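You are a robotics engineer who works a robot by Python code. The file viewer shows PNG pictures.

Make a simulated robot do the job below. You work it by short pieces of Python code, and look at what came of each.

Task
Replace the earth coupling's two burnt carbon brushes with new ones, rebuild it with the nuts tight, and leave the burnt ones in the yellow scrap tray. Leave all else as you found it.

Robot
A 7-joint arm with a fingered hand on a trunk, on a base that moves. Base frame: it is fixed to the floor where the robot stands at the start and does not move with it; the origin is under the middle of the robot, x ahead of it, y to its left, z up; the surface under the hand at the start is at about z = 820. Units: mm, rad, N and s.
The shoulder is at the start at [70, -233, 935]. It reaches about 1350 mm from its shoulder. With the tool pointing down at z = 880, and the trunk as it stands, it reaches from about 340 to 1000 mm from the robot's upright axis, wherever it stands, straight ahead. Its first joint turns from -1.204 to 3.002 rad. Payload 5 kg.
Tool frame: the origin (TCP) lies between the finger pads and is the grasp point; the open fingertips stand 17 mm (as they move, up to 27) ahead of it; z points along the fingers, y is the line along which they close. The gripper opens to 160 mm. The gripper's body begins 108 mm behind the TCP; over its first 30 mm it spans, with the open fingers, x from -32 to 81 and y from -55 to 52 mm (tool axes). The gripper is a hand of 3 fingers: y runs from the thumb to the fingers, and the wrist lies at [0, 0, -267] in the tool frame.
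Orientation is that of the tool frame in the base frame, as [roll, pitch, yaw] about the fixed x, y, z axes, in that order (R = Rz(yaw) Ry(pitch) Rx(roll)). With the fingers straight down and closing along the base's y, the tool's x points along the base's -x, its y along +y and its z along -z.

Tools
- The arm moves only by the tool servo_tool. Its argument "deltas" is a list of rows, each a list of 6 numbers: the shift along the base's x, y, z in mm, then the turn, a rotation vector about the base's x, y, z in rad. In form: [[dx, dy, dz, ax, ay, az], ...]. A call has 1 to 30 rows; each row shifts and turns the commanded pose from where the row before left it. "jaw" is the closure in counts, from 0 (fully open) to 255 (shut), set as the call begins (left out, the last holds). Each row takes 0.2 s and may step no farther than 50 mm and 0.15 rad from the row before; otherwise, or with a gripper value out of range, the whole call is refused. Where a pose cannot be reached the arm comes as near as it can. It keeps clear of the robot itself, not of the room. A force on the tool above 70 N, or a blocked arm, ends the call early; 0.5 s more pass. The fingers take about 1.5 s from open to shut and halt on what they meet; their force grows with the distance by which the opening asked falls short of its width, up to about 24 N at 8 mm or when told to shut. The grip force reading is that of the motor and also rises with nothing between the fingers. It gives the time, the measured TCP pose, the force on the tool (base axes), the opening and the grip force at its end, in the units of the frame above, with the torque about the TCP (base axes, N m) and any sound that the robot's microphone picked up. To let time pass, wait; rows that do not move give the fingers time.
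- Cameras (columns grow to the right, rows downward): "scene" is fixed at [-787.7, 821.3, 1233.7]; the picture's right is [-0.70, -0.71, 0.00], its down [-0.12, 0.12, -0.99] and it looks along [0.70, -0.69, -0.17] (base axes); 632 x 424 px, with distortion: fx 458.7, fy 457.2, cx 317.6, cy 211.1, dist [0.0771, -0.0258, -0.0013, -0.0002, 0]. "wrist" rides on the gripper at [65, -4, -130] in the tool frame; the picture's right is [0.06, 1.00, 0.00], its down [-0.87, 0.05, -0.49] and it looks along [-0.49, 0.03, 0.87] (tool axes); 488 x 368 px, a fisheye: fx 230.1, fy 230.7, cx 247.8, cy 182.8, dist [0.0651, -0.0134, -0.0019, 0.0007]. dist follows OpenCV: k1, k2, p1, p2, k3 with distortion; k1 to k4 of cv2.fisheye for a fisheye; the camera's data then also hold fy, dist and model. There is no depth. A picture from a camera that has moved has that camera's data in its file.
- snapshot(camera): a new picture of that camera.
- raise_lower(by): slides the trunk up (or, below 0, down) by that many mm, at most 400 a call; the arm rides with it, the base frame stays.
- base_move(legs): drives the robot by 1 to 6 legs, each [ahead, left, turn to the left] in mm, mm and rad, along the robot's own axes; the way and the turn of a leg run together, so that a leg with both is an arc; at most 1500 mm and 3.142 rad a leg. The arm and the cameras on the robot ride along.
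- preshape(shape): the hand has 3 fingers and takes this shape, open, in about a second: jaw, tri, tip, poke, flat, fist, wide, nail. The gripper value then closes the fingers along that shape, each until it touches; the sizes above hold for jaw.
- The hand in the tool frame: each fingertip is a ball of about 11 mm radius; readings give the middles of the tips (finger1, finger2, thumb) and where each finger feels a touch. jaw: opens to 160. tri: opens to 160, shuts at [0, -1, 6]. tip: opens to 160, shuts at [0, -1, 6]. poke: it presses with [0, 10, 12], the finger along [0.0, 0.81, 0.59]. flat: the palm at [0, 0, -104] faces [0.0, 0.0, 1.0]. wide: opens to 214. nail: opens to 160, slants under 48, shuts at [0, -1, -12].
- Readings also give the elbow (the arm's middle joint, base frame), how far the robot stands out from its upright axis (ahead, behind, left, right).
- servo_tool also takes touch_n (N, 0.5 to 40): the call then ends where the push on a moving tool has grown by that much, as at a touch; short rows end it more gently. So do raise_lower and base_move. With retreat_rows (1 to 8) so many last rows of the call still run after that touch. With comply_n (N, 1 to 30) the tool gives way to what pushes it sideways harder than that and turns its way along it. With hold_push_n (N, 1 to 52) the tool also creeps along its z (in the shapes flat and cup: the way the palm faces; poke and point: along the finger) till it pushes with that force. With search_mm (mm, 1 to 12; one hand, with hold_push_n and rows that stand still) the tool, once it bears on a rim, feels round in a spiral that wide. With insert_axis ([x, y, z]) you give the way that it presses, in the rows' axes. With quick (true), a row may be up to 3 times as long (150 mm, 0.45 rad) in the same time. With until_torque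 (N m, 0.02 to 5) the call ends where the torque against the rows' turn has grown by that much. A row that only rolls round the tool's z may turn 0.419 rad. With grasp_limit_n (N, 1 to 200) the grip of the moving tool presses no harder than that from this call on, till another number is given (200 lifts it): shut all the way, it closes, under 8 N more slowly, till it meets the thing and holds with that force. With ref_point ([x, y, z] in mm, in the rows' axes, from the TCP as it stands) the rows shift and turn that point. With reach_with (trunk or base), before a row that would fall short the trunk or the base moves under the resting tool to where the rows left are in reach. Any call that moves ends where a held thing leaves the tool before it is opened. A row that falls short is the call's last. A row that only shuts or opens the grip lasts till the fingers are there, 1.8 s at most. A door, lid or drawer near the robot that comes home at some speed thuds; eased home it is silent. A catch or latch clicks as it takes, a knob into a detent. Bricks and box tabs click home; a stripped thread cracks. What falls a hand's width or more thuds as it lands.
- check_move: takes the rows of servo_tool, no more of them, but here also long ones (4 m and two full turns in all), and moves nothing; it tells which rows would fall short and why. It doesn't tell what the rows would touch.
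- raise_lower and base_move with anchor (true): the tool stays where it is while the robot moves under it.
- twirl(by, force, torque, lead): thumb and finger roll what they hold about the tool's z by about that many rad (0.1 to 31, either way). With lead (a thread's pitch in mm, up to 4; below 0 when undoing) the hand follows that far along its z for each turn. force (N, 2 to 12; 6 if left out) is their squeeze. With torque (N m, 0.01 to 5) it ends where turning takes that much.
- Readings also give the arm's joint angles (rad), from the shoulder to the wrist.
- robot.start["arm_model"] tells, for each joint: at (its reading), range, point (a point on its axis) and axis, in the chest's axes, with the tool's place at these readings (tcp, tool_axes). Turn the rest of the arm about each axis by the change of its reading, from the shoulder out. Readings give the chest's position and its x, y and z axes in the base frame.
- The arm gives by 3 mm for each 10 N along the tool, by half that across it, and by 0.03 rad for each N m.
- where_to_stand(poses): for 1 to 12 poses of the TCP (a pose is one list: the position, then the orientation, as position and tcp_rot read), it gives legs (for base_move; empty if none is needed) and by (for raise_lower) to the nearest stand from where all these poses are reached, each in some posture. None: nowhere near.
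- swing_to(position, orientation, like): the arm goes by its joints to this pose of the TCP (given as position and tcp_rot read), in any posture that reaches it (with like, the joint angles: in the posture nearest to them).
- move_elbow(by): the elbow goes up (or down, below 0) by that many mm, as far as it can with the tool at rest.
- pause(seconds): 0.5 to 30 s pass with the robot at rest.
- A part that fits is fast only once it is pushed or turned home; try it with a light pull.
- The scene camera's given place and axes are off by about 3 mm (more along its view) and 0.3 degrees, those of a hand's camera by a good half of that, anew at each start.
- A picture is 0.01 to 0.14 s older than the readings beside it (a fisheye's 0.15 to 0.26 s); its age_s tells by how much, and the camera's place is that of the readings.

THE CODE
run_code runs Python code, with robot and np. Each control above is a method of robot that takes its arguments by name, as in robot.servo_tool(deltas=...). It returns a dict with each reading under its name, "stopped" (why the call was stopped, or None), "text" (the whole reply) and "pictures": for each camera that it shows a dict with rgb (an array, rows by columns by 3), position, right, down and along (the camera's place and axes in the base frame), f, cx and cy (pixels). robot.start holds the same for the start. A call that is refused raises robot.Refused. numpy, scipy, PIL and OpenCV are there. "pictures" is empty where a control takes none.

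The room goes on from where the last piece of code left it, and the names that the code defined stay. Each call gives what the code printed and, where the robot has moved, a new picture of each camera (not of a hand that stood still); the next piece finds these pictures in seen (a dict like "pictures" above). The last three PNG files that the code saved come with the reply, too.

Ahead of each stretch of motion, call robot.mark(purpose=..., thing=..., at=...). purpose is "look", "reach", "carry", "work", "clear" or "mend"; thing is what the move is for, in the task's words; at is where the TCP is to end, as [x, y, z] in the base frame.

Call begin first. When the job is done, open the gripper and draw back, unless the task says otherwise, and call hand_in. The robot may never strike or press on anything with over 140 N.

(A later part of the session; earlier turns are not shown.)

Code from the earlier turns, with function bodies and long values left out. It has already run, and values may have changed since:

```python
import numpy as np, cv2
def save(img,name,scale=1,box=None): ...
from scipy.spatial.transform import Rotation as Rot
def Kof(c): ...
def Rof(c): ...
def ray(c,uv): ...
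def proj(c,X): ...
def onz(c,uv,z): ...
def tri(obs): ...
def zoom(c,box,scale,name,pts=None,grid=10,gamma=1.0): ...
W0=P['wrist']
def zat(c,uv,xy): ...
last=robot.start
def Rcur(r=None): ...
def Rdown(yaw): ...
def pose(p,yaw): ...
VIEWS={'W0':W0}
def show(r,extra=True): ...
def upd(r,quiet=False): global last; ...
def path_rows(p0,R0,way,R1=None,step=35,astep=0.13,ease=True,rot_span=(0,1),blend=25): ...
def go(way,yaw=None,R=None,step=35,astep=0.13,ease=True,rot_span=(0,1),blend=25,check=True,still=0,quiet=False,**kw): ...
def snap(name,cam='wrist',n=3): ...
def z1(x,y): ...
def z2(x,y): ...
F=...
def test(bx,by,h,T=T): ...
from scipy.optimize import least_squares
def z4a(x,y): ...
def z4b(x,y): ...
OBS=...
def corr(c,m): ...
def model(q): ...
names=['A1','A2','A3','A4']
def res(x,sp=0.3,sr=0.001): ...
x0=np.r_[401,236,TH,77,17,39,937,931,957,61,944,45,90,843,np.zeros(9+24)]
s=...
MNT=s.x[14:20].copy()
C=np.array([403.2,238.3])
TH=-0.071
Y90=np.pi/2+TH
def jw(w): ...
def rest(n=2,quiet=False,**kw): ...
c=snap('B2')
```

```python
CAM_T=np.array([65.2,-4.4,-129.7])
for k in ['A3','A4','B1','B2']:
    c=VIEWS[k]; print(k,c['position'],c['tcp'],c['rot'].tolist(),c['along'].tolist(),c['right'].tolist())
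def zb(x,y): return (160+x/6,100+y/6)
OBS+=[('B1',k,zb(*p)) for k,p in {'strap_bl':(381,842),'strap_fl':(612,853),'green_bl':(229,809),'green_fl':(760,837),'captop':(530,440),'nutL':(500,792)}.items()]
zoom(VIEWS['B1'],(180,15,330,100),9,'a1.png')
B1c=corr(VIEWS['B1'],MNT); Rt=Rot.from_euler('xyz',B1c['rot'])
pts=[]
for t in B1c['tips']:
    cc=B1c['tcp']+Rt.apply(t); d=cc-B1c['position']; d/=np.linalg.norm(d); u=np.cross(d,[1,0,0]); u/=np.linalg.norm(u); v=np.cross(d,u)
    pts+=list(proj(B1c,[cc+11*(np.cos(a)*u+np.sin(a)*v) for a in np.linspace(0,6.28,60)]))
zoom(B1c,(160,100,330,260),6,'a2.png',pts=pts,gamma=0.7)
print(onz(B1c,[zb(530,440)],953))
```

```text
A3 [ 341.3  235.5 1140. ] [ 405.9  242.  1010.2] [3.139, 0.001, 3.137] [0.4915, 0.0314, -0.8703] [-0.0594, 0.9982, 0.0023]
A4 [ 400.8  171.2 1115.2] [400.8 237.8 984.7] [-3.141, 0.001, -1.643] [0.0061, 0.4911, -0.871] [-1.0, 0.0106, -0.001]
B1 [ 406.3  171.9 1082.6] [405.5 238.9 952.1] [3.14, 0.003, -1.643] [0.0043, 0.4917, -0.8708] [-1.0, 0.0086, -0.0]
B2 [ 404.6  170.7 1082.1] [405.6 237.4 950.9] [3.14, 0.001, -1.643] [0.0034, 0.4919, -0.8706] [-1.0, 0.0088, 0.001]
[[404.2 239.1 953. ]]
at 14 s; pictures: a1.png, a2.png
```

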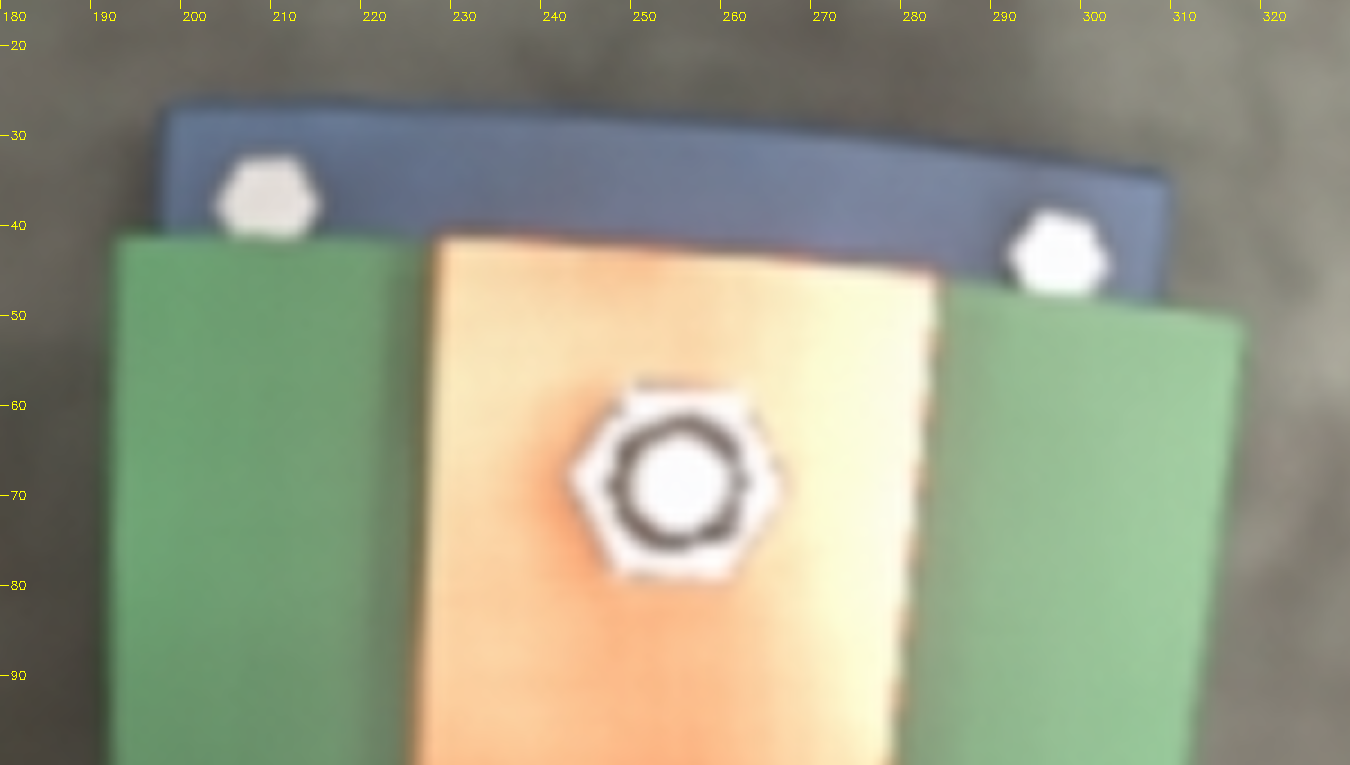

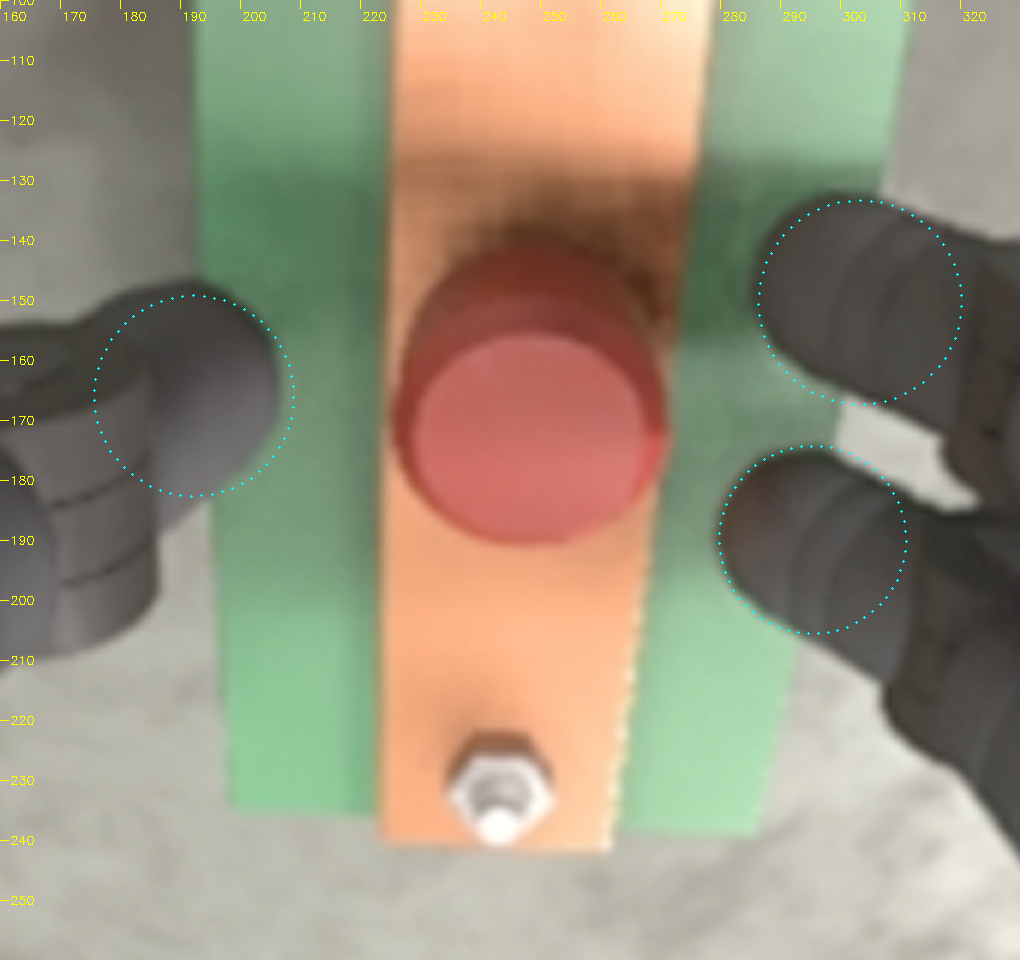

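```python
OBS+=[('B1',k,(180+p[0]/9,15+p[1]/9)) for k,p in {'strap_br':(438,235),'strap_fr':(939,271),'green_br':(114,236),'green_fr':(1246,321),'bolt_br':(268,200),'bolt_fr':(1059,255),'nutR':(678,482)}.items()]
robot.mark(purpose='work',thing='red cap: pull off the spindle',at=[405,238,981])
r=upd(robot.servo_tool(deltas=[[0,0,d,0,0,0] for d in (1,2,2,3,3,4,5,5,5)],touch_n=16))
c=snap('B3'); zoom(c,(160,100,330,260),6,'a2.png')
```

```text
t 16.7 pos [404.4, 236.8, 981.3] rot [3.14, 0.003, -1.643] F [-0.5, 0.1, 0.0] M [0.01, 0.02, 0.02] w 19.6 gf 12.6 stopped None
    fingertips: [[14.2, 17.4, 6.3], [-15.2, 20.7, 5.8], [-0.4, -21.2, 4.1]]
    touch: [[8.3, 11.3, 5.8], [-9.2, 15.2, 5.6], [-2.1, -11.6, 3.9]]
    joint angles: [2.644, 0.497, -1.939, 2.131, -1.213, 0.878, 0.513]
    joints allow a turn about the tool's z of: [2.443, -3.491]
    heard: pop
at 17 s; pictures: scene, wrist, a2.png
```

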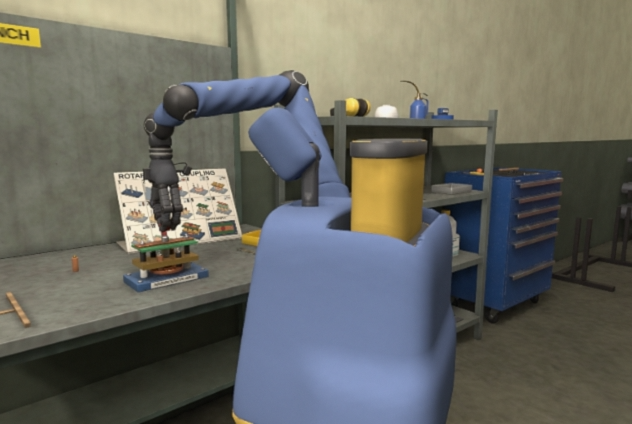

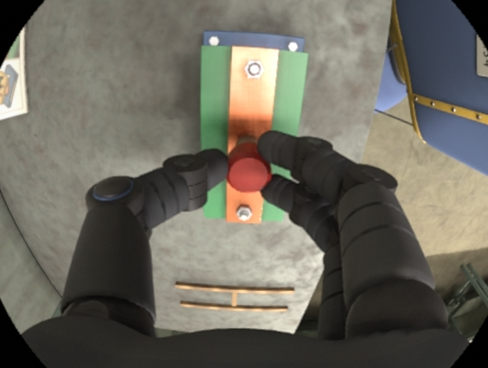

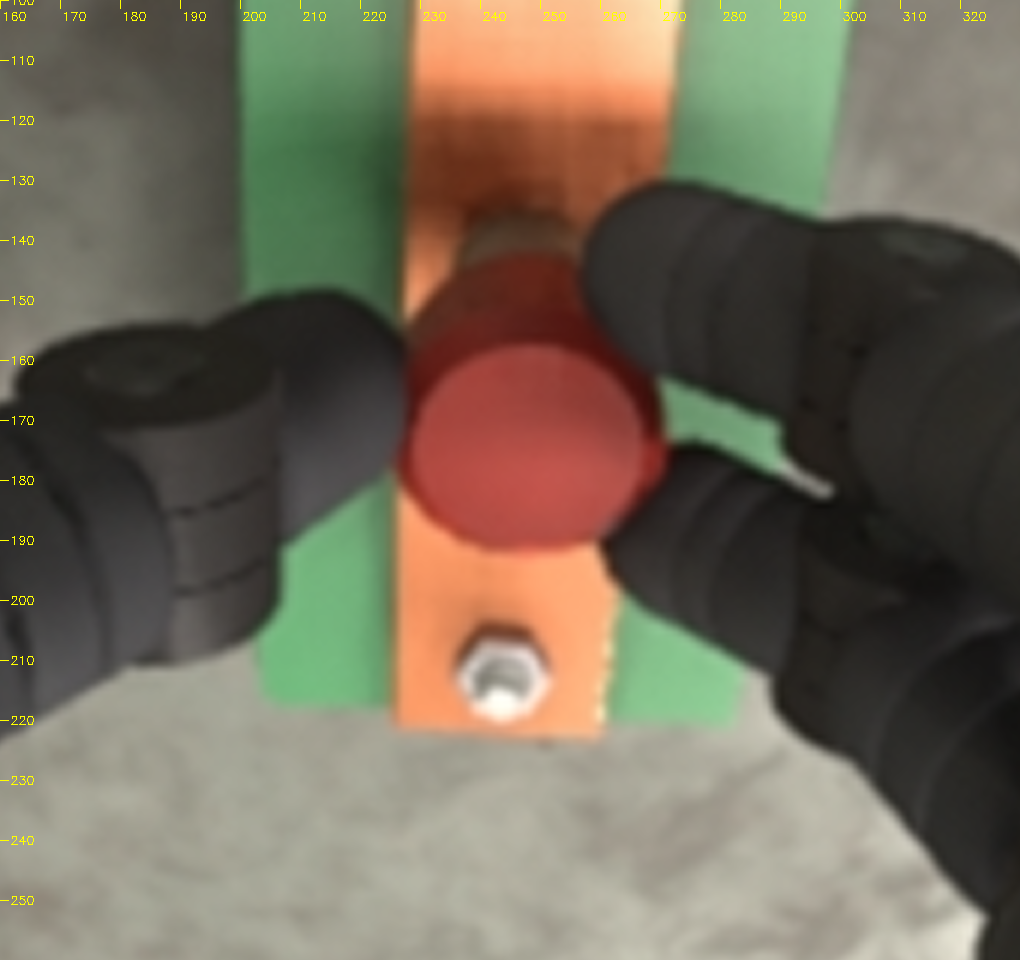

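```python
EST={'p':np.array([404.8,237.6,981.2]),'R':Rdown(Y90)}
def fuse(r,rows=None,k=0.4):
    m=np.array(r['position']); Rm=Rcur(r)
    if rows is None or r['stopped']:
        EST['p']=m; EST['R']=Rm; return
    rows=np.array(rows,float); p=EST['p']+rows[:,:3].sum(0); Rr=EST['R']
    for a in rows[:,3:]: Rr=Rot.from_rotvec(a)*Rr
    e=m-p
    EST['p']=m if np.linalg.norm(e)>3.5 else p+k*e
    er=(Rm*Rr.inv()).as_rotvec()
    EST['R']=Rm if np.linalg.norm(er)>0.008 else Rot.from_rotvec(k*er)*Rr
def servo(rows,quiet=False,k=0.3,**kw):
    r=upd(robot.servo_tool(deltas=[list(map(float,x)) for x in rows],**kw),quiet); fuse(r,rows,k); 
    if not quiet: print('    est',EST['p'])
    return r
def go(way,yaw=None,R=None,step=35,astep=0.13,ease=True,rot_span=(0,1),blend=25,check=True,still=0,quiet=False,**kw):
    way=np.array(way,float).reshape(-1,3)
    if yaw is not None: R=Rdown(yaw)
    rows=path_rows(EST['p'],EST['R'],way,R,step,astep,ease,rot_span,blend)+[[0]*6]*still
    if check:
        t=robot.check_move(deltas=rows)['text']
        if not t.startswith('every row'): raise RuntimeError(t)
    return servo(rows,quiet,k=0.45 if np.linalg.norm(way[-1]-EST['p'])>60 else 0.3,**kw)
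def rest(n=2,quiet=False,**kw): return servo([[0]*6]*n,quiet,**kw)
def down(d,step=2,touch=3,**kw):
    n=int(np.ceil(d/step)); return servo([[0,0,-d/n,0,0,0]]*n,touch_n=touch,**kw)
CAP_SPOT=np.array([535,120.])
robot.mark(purpose='carry',thing='red cap to the bench',at=[535,120,838])
go([(420,225,988),(535,120,975),(535,120,847)],yaw=Y90,blend=60)
down(14,step=1.5,touch=2.5)
c=snap('B4'); zoom(c,(160,100,330,260),6,'a2.png')
```

```text
t 20.1 pos [537.7, 121.0, 847.7] rot [3.14, 0.001, -1.643] F [-0.1, -0.4, 0.3] M [-0.03, 0.05, -0.02] w 19.0 gf 12.4 stopped None
    fingertips: [[14.2, 17.4, 6.3], [-15.2, 20.7, 5.8], [0.6, -21.9, 3.4]]
    touch: [[9.0, 10.9, 6.1], [-9.4, 15.3, 6.3], [-1.8, -13.4, 4.9]]
    joint angles: [2.541, 0.698, -2.21, 2.176, -1.218, 0.604, 0.244]
    joints allow a turn about the tool's z of: [2.793, -3.142]
    est [536.2 120.5 847.3]
t 22.2 pos [535.9, 121.0, 838.2] rot [3.14, 0.003, -1.643] F [1.3, -0.3, 1.0] M [0.02, -0.01, -0.03] w 19.0 gf 14.5 stopped stopped in row 8: the force on the tool changed by as much as was asked; the commanded pose now lies on the row's line, as far along as the tool got
    fingertips: [[14.2, 17.4, 6.3], [-15.2, 20.7, 5.8], [0.5, -21.3, 3.7]]
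    touch: [[9.7, 10.3, 6.7], [-10.2, 14.9, 7.1], [-1.4, -13.5, 5.2]]
    joint angles: [2.529, 0.7, -2.208, 2.183, -1.213, 0.59, 0.25]
    joints allow a turn about the tool's z of: [2.793, -3.316]
    stopped in row 8: the force on the tool changed by as much as was asked; the commanded pose now lies on the row's line, as far along as the tool got
    est [535.9 121.  838.2]
at 22 s; pictures: scene, wrist, a2.png
```

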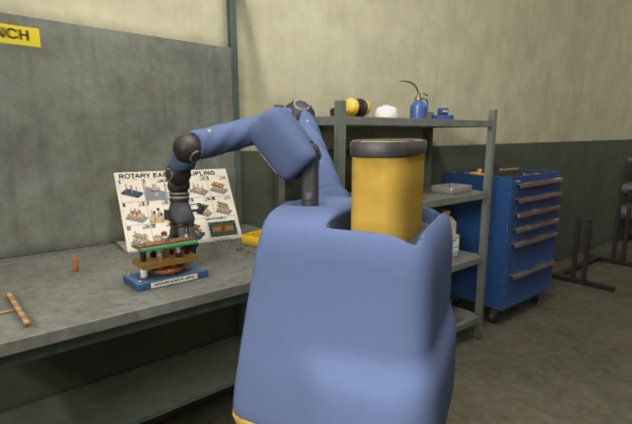

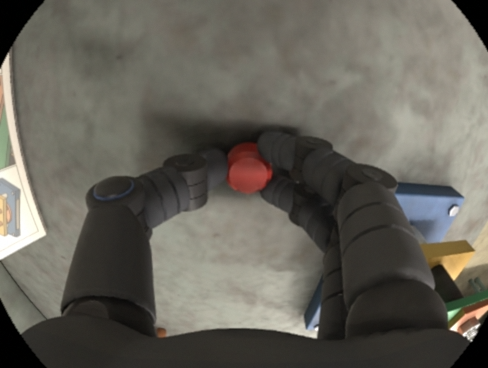

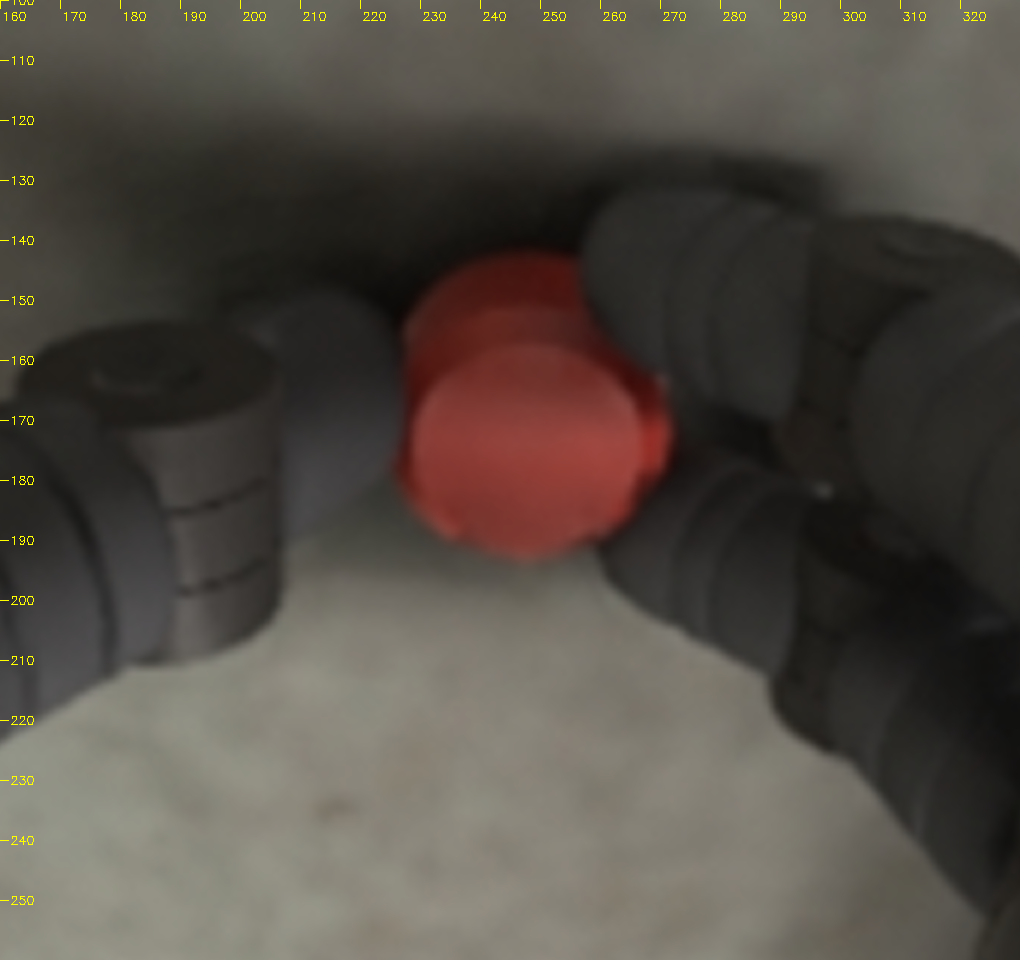

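```python
CAP_TCP=EST['p'].copy()
robot.mark(purpose='clear',thing='red cap',at=[536,121,900])
rest(1,jaw=jw(46),quiet=True)
c=snap('B5')
def loc(x,y): return C+Rot.from_euler('z',TH).apply([x,y,0])[:2]
C=np.array([403.8,238.6])
NR=loc(0,-61.5); NL=loc(0,61.5); print(NR,NL)
robot.mark(purpose='reach',thing='right nut',at=[NR[0],NR[1],965])
go([(536,121,975),(NR[0]+30,NR[1]-12,990)],yaw=TH+np.pi/3,blend=60,rot_span=(0.15,1))
c=snap('B6')
upd(robot.preshape(shape='nail'))
go([(NR[0]+4,NR[1]-2,980),(NR[0],NR[1],960)],yaw=TH+np.pi/3,jaw=jw(26),step=8,still=2)
c=snap('C1'); zoom(c,(140,60,350,260),6,'a2.png')
```

```text
[399.4 177.3] [408.2 299.9]
t 26.1 pos [429.9, 164.0, 990.9] rot [-3.141, 0.003, -2.163] F [-0.8, -0.1, -0.3] M [0.0, -0.04, 0.0] w 46.1 gf 0.0 stopped None
    fingertips: [[14.4, 32.8, 7.2], [-14.5, 32.5, 5.7], [0.0, -35.6, 5.0]]
    joint angles: [2.69, 0.616, -1.983, 2.168, -1.312, 0.885, 0.887]
    joints allow a turn about the tool's z of: [2.094, -3.84]
    est [429.6 164.7 990.4]
t 26.9 pos [429.9, 164.2, 990.8] rot [3.139, 0.0, -2.16] F [-0.7, 0.5, 0.2] M [-0.04, -0.02, 0.01] w 159.0 gf 0.0 stopped None
    fingertips: [[15.3, 88.5, 6.7], [-15.1, 87.2, 6.8], [-0.3, -91.0, 5.9]]
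    joint angles: [2.69, 0.618, -1.984, 2.166, -1.312, 0.885, 0.885]
t 29.4 pos [399.6, 176.9, 960.5] rot [3.139, 0.0, -2.16] F [-0.3, -0.5, 0.7] M [0.0, -0.03, 0.03] w 27.9 gf 1.6 stopped None
    mean force: [-0.25, -0.22, -0.02]
    fingertips: [[14.3, 23.6, -11.5], [-14.7, 22.8, -11.9], [0.0, -25.5, -13.8]]
    joint angles: [2.651, 0.611, -1.934, 2.244, -1.243, 0.853, 1.026]
    joints allow a turn about the tool's z of: [1.92, -4.014]
    est [399.5 177.1 960.1]
at 29 s; pictures: scene, wrist, a2.png
```

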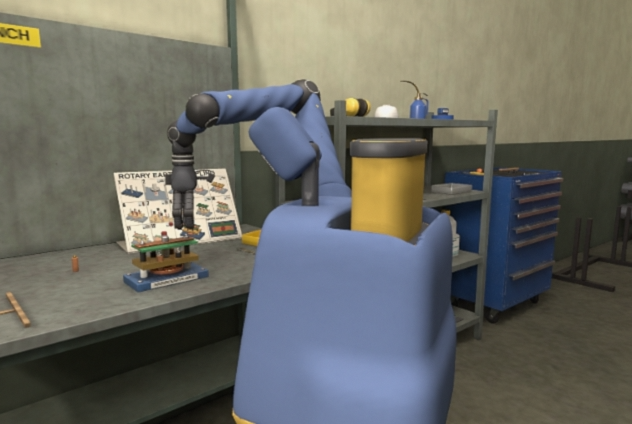

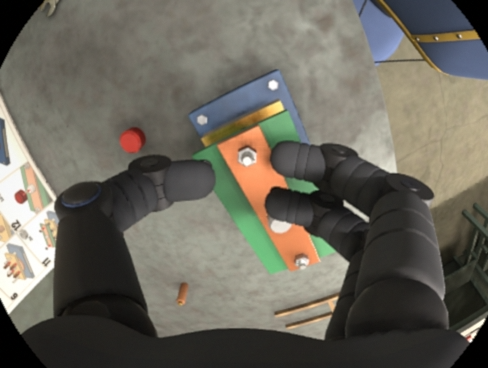

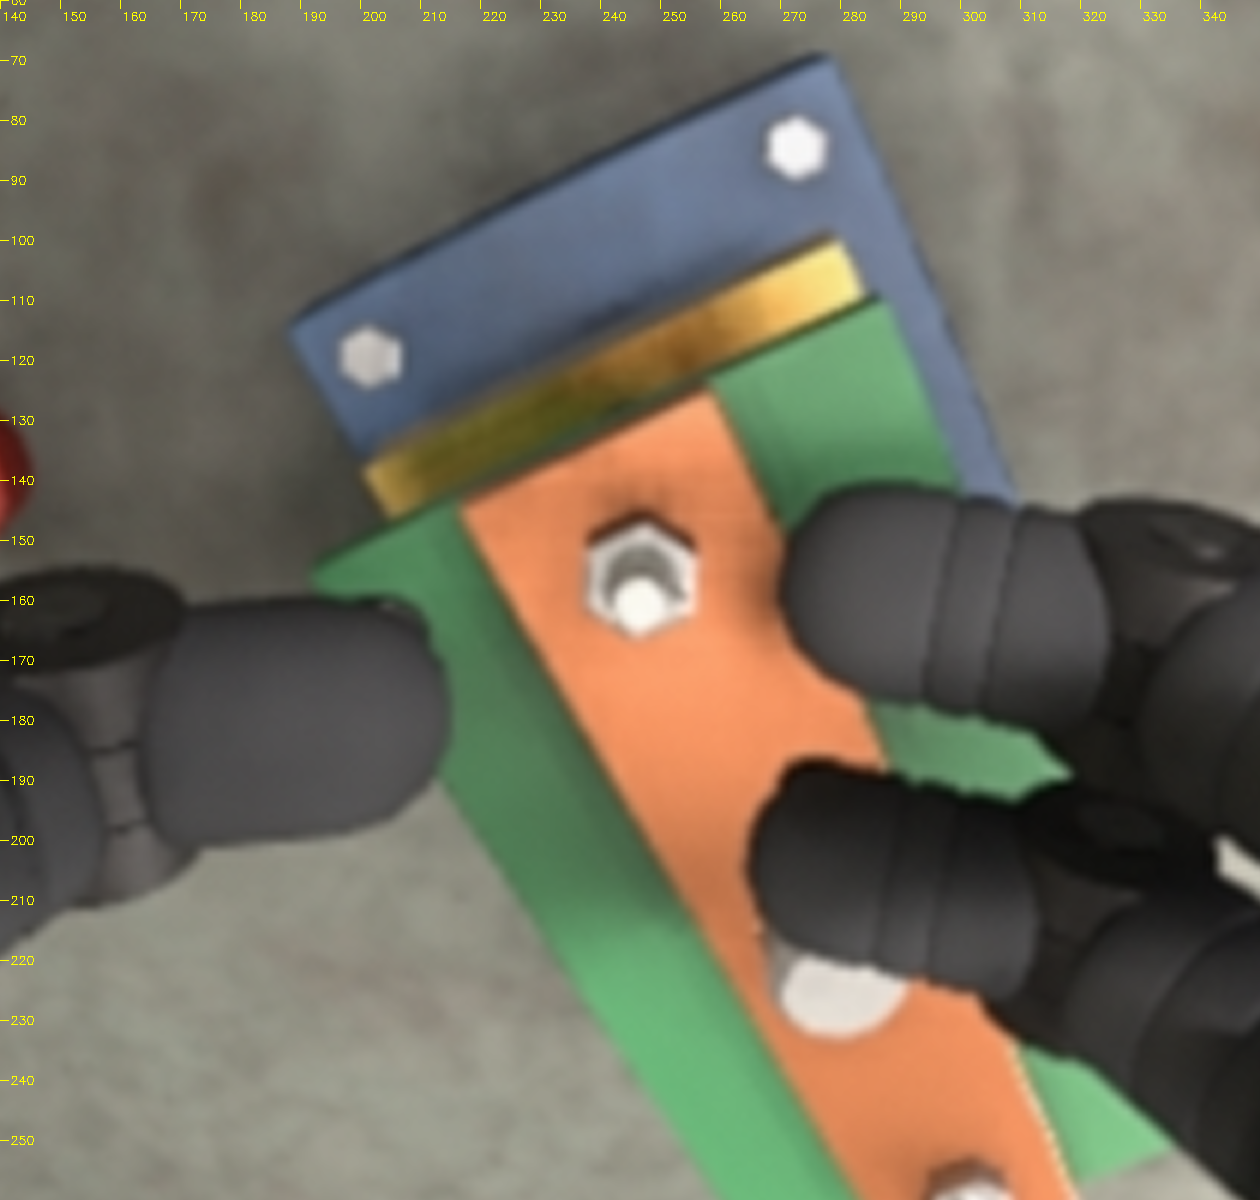

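```python
def zc(x,y): return (140+x/6,60+y/6)
OBS+=[('C1',k,zc(*p)) for k,p in {'strap_br':(458,510),'strap_fr':(711,387),'green_br':(309,577),'green_fr':(886,299),'bolt_br':(370,357),'bolt_fr':(797,148),'nutR':(641,582)}.items()]
names=['A1','A2','A3','A4','B1','C1']
CAM_R=np.mean([Rot.from_euler('xyz',VIEWS[n]['rot']).inv().apply(Rof(VIEWS[n])) for n in VIEWS if 'rot' in VIEWS[n]],0)
u_,_,v_=np.linalg.svd(CAM_R); CAM_R=u_@v_
CAM_T=np.mean([Rot.from_euler('xyz',VIEWS[n]['rot']).inv().apply(VIEWS[n]['position']-VIEWS[n]['tcp']) for n in VIEWS if 'rot' in VIEWS[n]],0)
print(CAM_T,CAM_R.round(4).tolist())
CAM_T=np.array([65.1,-4.3,-130.0])
def cam_from(p,R,base=None):
    c=dict(base or W0); c['position']=np.array(p)+R.apply(CAM_T); c['right'],c['down'],c['along']=R.apply(CAM_R); return c
def tcp_from(c):
    R=Rot.from_matrix(Rof(c).T@CAM_R); return c['position']-R.apply(CAM_T),R
def fused(c):
    p1,R1=tcp_from(c); p2=c['tcp']; R2=Rot.from_euler('xyz',c['rot'])
    R=Rot.from_rotvec(0.5*(R2*R1.inv()).as_rotvec())*R1
    return cam_from((p1+p2)/2,R,c)
def res(x,sp=0.5,sr=0.001):
    q=x[:14]; m=x[14:20]; sh=x[20:23]; dv=x[23:].reshape(-1,6)
    M=model(q); out=[]
    cs={n:corr(FV[n],m+dv[i]) for i,n in enumerate(names)}
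    for v,k,uv in OBS:
        Pw=M[k]
        if v in('A1','A2'): Pw=Rot.from_euler('z',sh[2]).apply(Pw-[q[0],q[1],0])+[q[0]+sh[0],q[1]+sh[1],0]
        out+=list((proj(cs[v],Pw)[0]-uv)/0.3)
    out+=list(m[:3]/1.5)+list(m[3:]/0.003)+list(sh/[3,3,0.005])+list((dv/([sp]*3+[sr]*3)).ravel())
    return np.array(out)
FV={n:fused(VIEWS[n]) for n in names}
x0=np.r_[403,238,TH,77,17,39,933,928,953,61,940,42,87,847,np.zeros(9+6*len(names))]
s=least_squares(res,x0,x_scale='jac'); sd=np.sqrt(np.diag(np.linalg.inv(s.jac.T@s.jac)))
print('cost',s.cost,len(OBS)*2); print(s.x[:14].round(3).tolist()); print(sd[:14].round(2).tolist()); print(s.x[14:23].round(4).tolist()); print(sd[14:23].round(4).tolist()); print(s.x[23:].reshape(-1,6).round(4).tolist())
zoom(VIEWS['C1'],(170,130,320,230),9,'a1.png',gamma=0.55)
sc=snap('SC1','scene'); zoom(sc,(155,170,215,260),12,'a2.png',gamma=0.6)
```

```text
[  65.7   -5.  -130. ] [[0.0629, 0.998, 0.0006], [-0.8693, 0.0551, -0.4911], [-0.4902, 0.0303, 0.8711]]
cost 44.549634335213 138
[403.11, 239.312, -0.071, 77.818, 16.93, 39.866, 933.57, 928.757, 953.682, 61.914, 939.746, 42.044, 87.978, 847.022]
[0.47, 0.47, 0.0, 0.38, 0.1, 0.21, 1.79, 1.81, 1.75, 0.31, 1.78, 0.27, 0.49, 2.22]
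[2.3508, 0.9185, 0.4953, 0.0006, -0.0006, 0.0009, -0.3188, 1.1235, 0.0002]
[0.5191, 0.8995, 1.3393, 0.0017, 0.0017, 0.0024, 0.668, 0.6485, 0.0013]
[[-0.5538, 0.2939, 0.9458, 0.0007, 0.0003, 0.0005], [0.5217, -0.9794, 0.2812, -0.0003, -0.0, -0.0002], [0.105, 0.2615, -0.3919, 0.0001, -0.0, 0.0004], [0.0042, 0.357, -0.9798, -0.0002, -0.0003, -0.0003], [0.3904, -0.1923, 0.0996, -0.0002, -0.0003, -0.0002], [-0.2062, 0.3613, 0.1002, -0.0001, 0.0003, -0.0002]]
at 29 s; pictures: a1.png, a2.png
```

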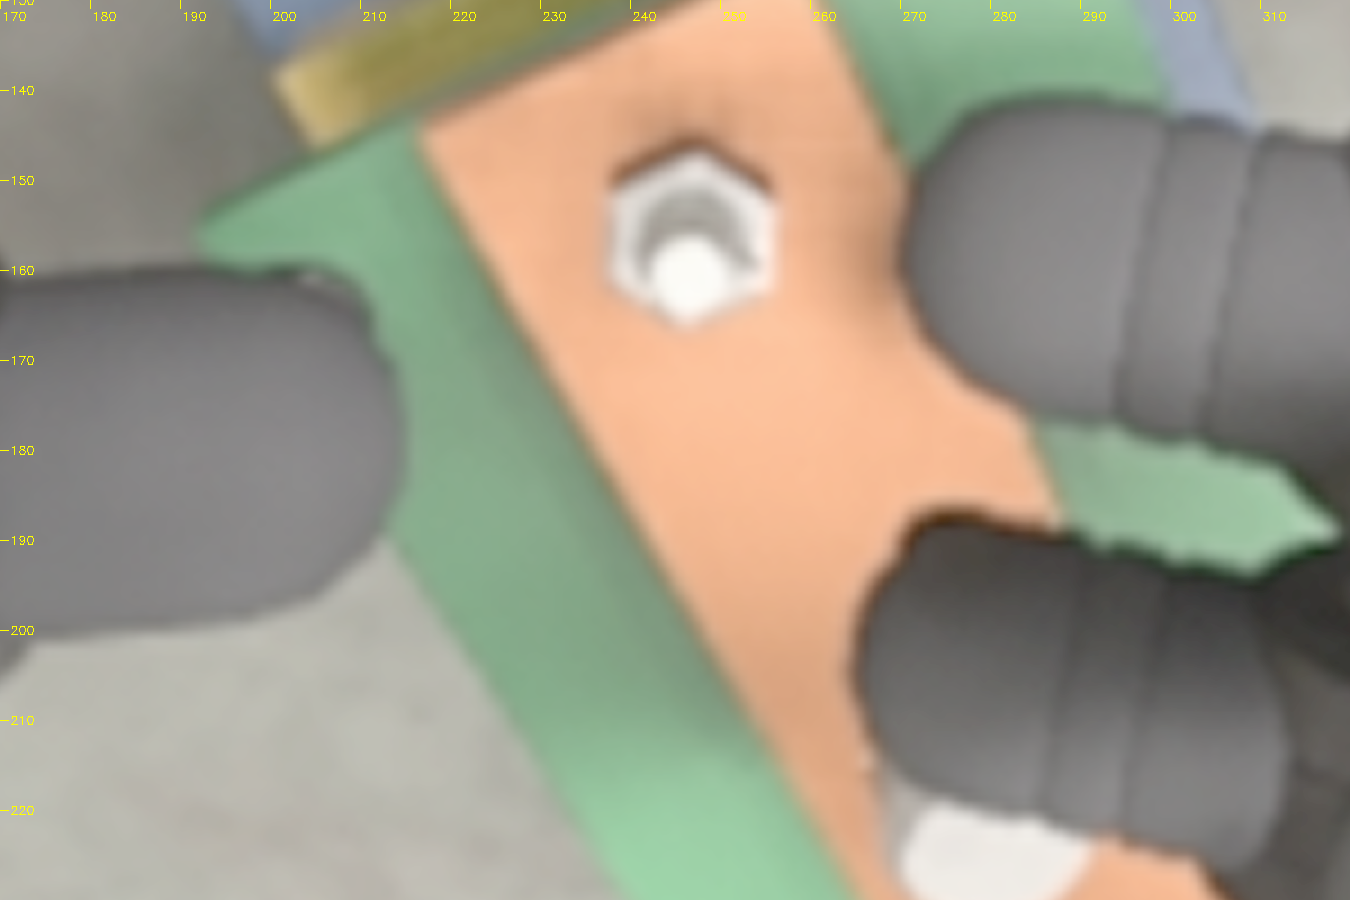

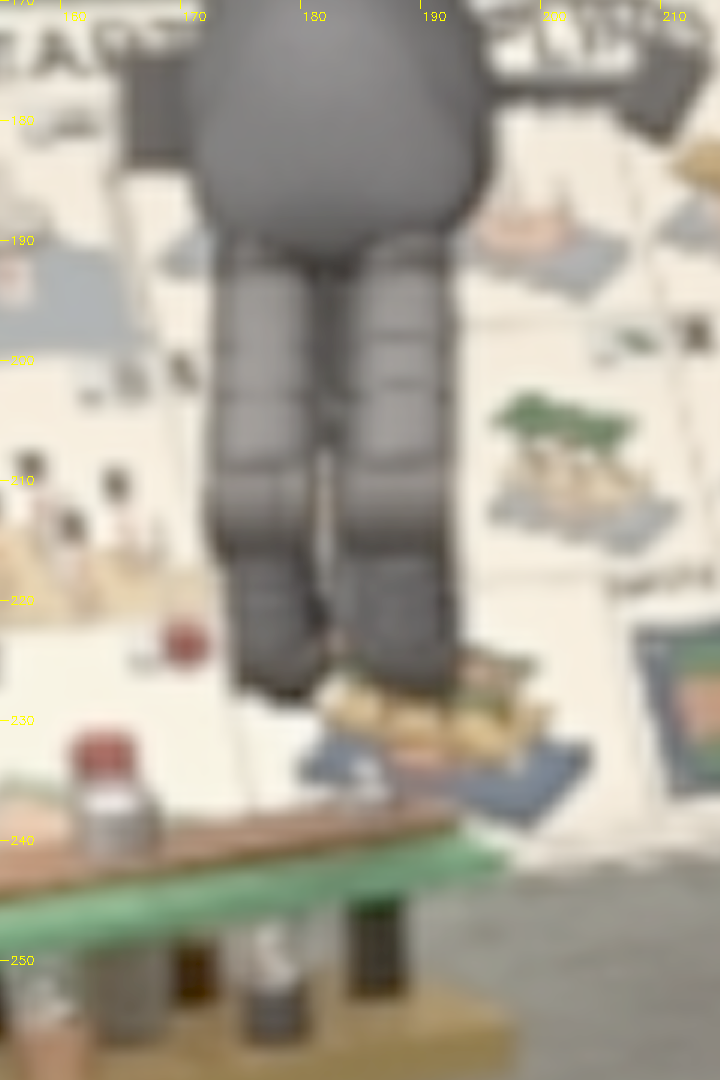

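```python
MNT=s.x[14:20].copy(); Q=s.x[:14].copy(); C=Q[:2].copy(); TH=Q[2]; Y90=np.pi/2+TH; MOD=model(Q)
NR=loc(0,-62); NL=loc(0,62)
def pnp(c,obs,sp=0.6,sr=0.0012):
    f=fused(c)
    def rr(d):
        cc=corr(f,MNT+d)
        return np.r_[np.concatenate([(proj(cc,MOD[k] if isinstance(k,str) else k)[0]-uv)/0.3 for k,uv in obs]),d[:3]/sp,d[3:]/sr]
    ss=least_squares(rr,np.zeros(6),x_scale=[1,1,1,.002,.002,.002],loss='soft_l1')
    cc=corr(f,MNT+ss.x); p,R=tcp_from(corr(f,ss.x))
    print('pnp rms px',round(float(np.sqrt(np.mean(ss.fun[:-6]**2))*0.3),2),'tcp',p)
    return cc,p,R
cc,p,R=pnp(VIEWS['C1'],[(k,uv) for v,k,uv in OBS if v=='C1'])
print(NR,NL,EST['p']); EST['p']=p
robot.mark(purpose='reach',thing='right nut',at=[NR[0],NR[1],934])
go([(NR[0],NR[1],941)],yaw=TH+np.pi/3,step=7,jaw=jw(22),quiet=True)
down(11,step=1.2,touch=2)
c=snap('C2'); zoom(c,(190,130,310,220),10,'a2.png',gamma=0.7)
```

```text
pnp rms px 0.21 tcp [399.9 176.8 960.7]
[398.7 177.5] [407.5 301.2] [399.5 177.1 960.1]
t 32.8 pos [398.0, 179.2, 929.6] rot [3.141, 0.0, -2.17] F [-0.1, -0.7, 1.2] M [0.01, -0.03, 0.04] w 21.9 gf 0.0 stopped None
    fingertips: [[15.0, 22.1, -12.9], [-15.2, 22.1, -12.9], [0.7, -23.5, -13.1]]
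    joint angles: [2.616, 0.611, -1.941, 2.285, -1.204, 0.803, 1.082]
    joints allow a turn about the tool's z of: [1.92, -4.014]
    est [398.3 178.1 930. ]
at 33 s; pictures: scene, wrist, a2.png
```

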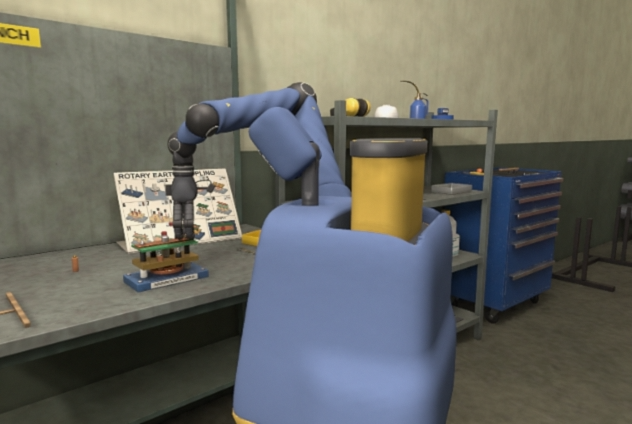

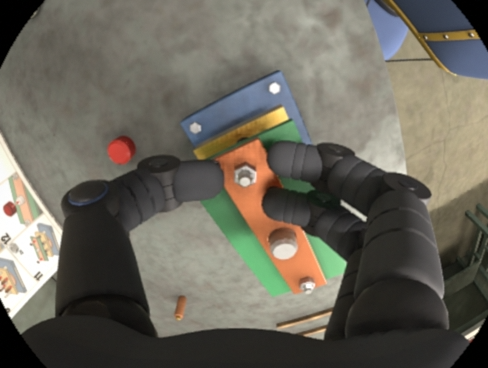

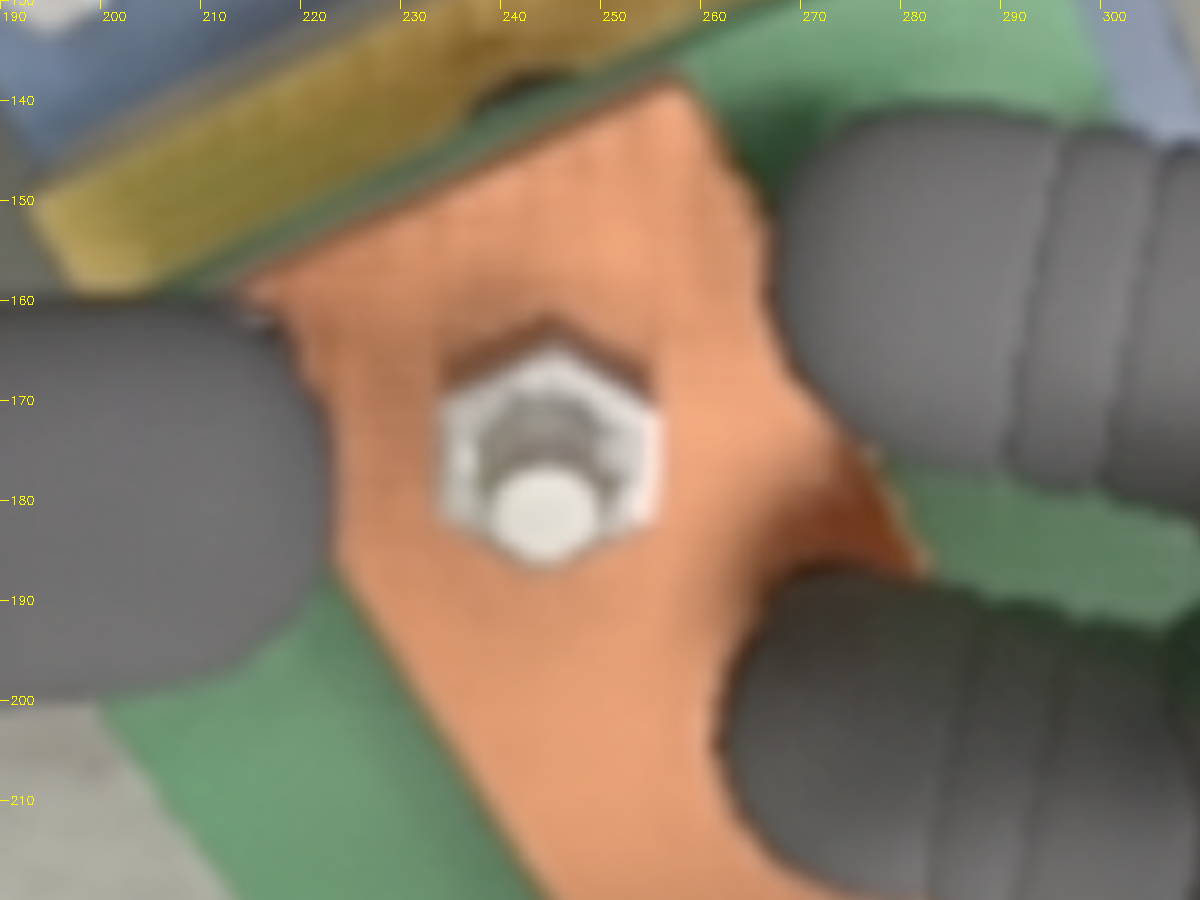

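```python
cc,p,R=pnp(VIEWS['C2'],[('strap_br',(214.5,158.8)),('strap_fr',(258,137.5)),('nutR',(244.8,176.2)),('bolt_br',(195.5,128)),('bolt_fr',(274.3,88.5))])
robot.mark(purpose='work',thing='right nut: undo',at=[NR[0],NR[1],932])
r=upd(robot.twirl(by=-3.14,force=12,torque=1.0,lead=-1.25)); fuse(r)
c=snap('C3'); zoom(c,(190,130,310,220),10,'a2.png',gamma=0.7)
```

```text
pnp rms px 2.0 tcp [398.7 176.8 933.1]
t 48.5 pos [392.6, 181.2, 934.8] rot [-3.14, -0.003, 0.972] F [-3.1, 2.4, -0.4] M [0.03, 0.0, 0.03] w 0.4 gf 12.3 stopped None
    mean force: [-3.82, 2.23, 0.12]
    fingertips: [[14.8, 0.2, -13.3], [-14.8, 0.5, -14.5], [0.1, -7.5, -13.1]]
    joint angles: [2.395, 0.644, -1.641, 2.278, -1.459, 0.773, -2.068]
    fingers rolled: -3.142
    strokes: 2
at 50 s; pictures: scene, wrist, a2.png
```

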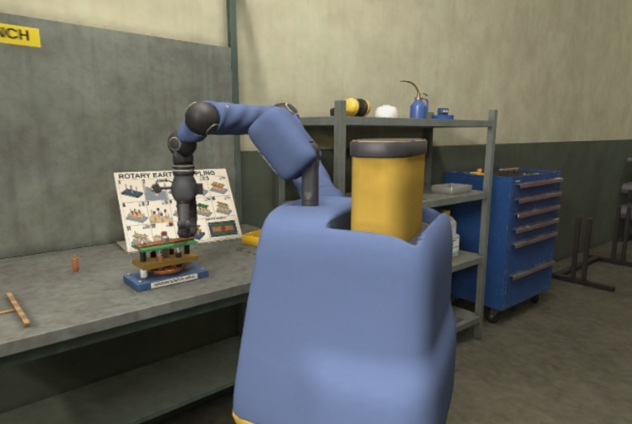

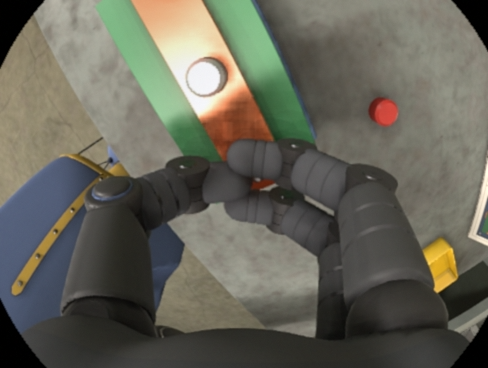

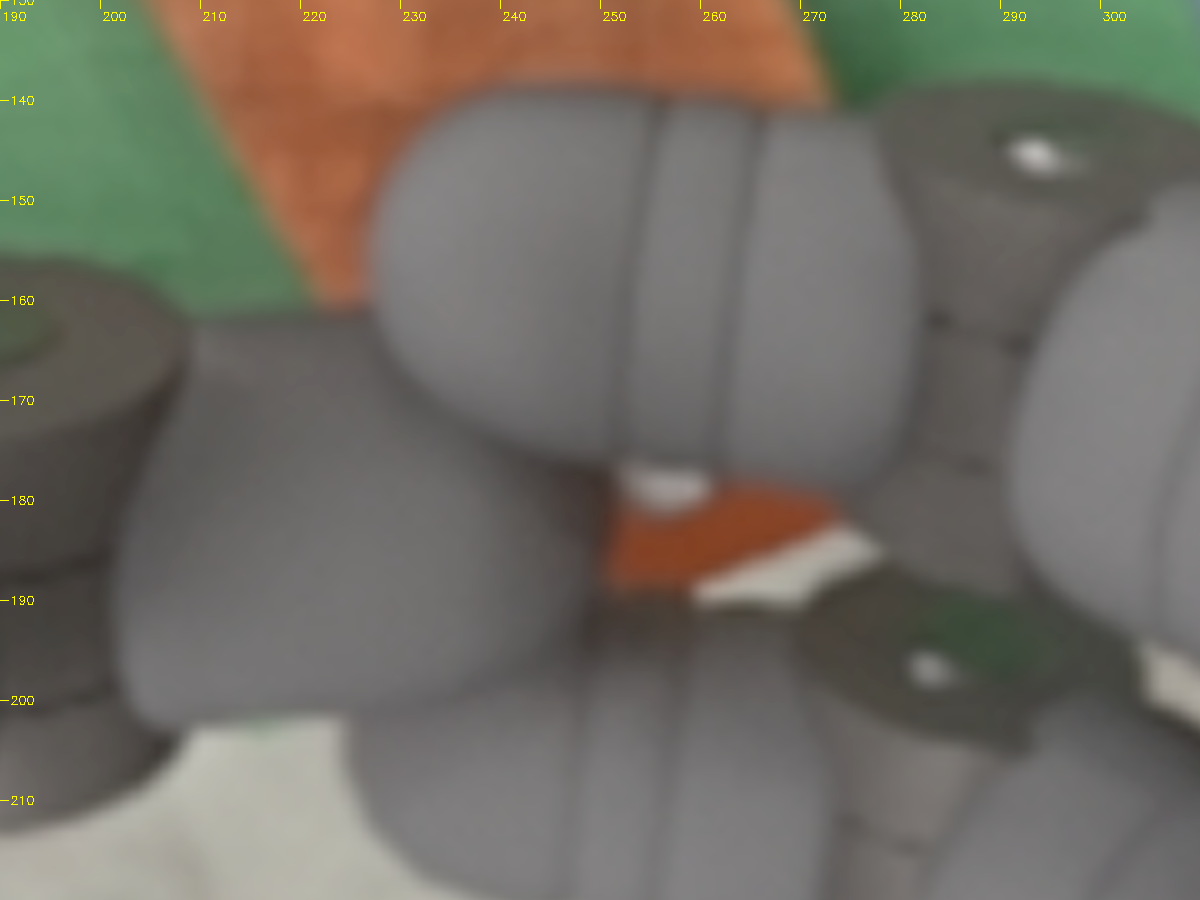

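```python
robot.mark(purpose='mend',thing='right nut: regrip',at=[NR[0],NR[1],936])
rest(1,jaw=jw(22),quiet=True)
c=snap('C4'); zoom(c,(190,130,310,220),10,'a1.png',gamma=0.7)
d=np.r_[NR,936]-EST['p']
def roll_rows(ang,shift=(0,0,0),amax=0.38):
    # turn about the tool's own z by ang (base sense, + = counter-clockwise from above), eased
    ax=-EST['R'].apply([0,0,1])
    for n in range(1,31):
        u=np.linspace(0,1,n+1)
        if n>2: u=0.6*u+0.4*(3*u*u-2*u**3)
        if np.abs(np.diff(u)*ang).max()<=amax: break
    return [list(np.array(shift)*k)+list(ax*ang*k) for k in np.diff(u)]
rows=[list(d)+[0,0,0]]+roll_rows(-np.pi)
print(robot.check_move(deltas=rows)['text'])
servo(rows)
c=snap('C5'); zoom(c,(190,130,310,220),10,'a2.png',gamma=0.7)
```

```text
every row is in reach
fingertips at the last pose, as now bent (base frame): [[371.0, 177.0, 947.0], [389.0, 201.0, 947.0], [417.0, 163.0, 948.0]]
t 54.3 pos [399.1, 176.6, 935.6] rot [3.141, 0.008, -2.168] F [-0.7, 0.2, 0.4] M [-0.01, -0.01, 0.03] w 22.2 gf 0.0 stopped None
    fingertips: [[14.5, 22.0, -11.7], [-13.7, 21.9, -10.3], [0.4, -22.9, -13.2]]
    joint angles: [2.608, 0.627, -1.916, 2.285, -1.227, 0.801, 1.075]
    joints allow a turn about the tool's z of: [1.92, -4.014]
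    est [398.8 177.2 935.9]
at 54 s; pictures: scene, wrist, a1.png, a2.png
```

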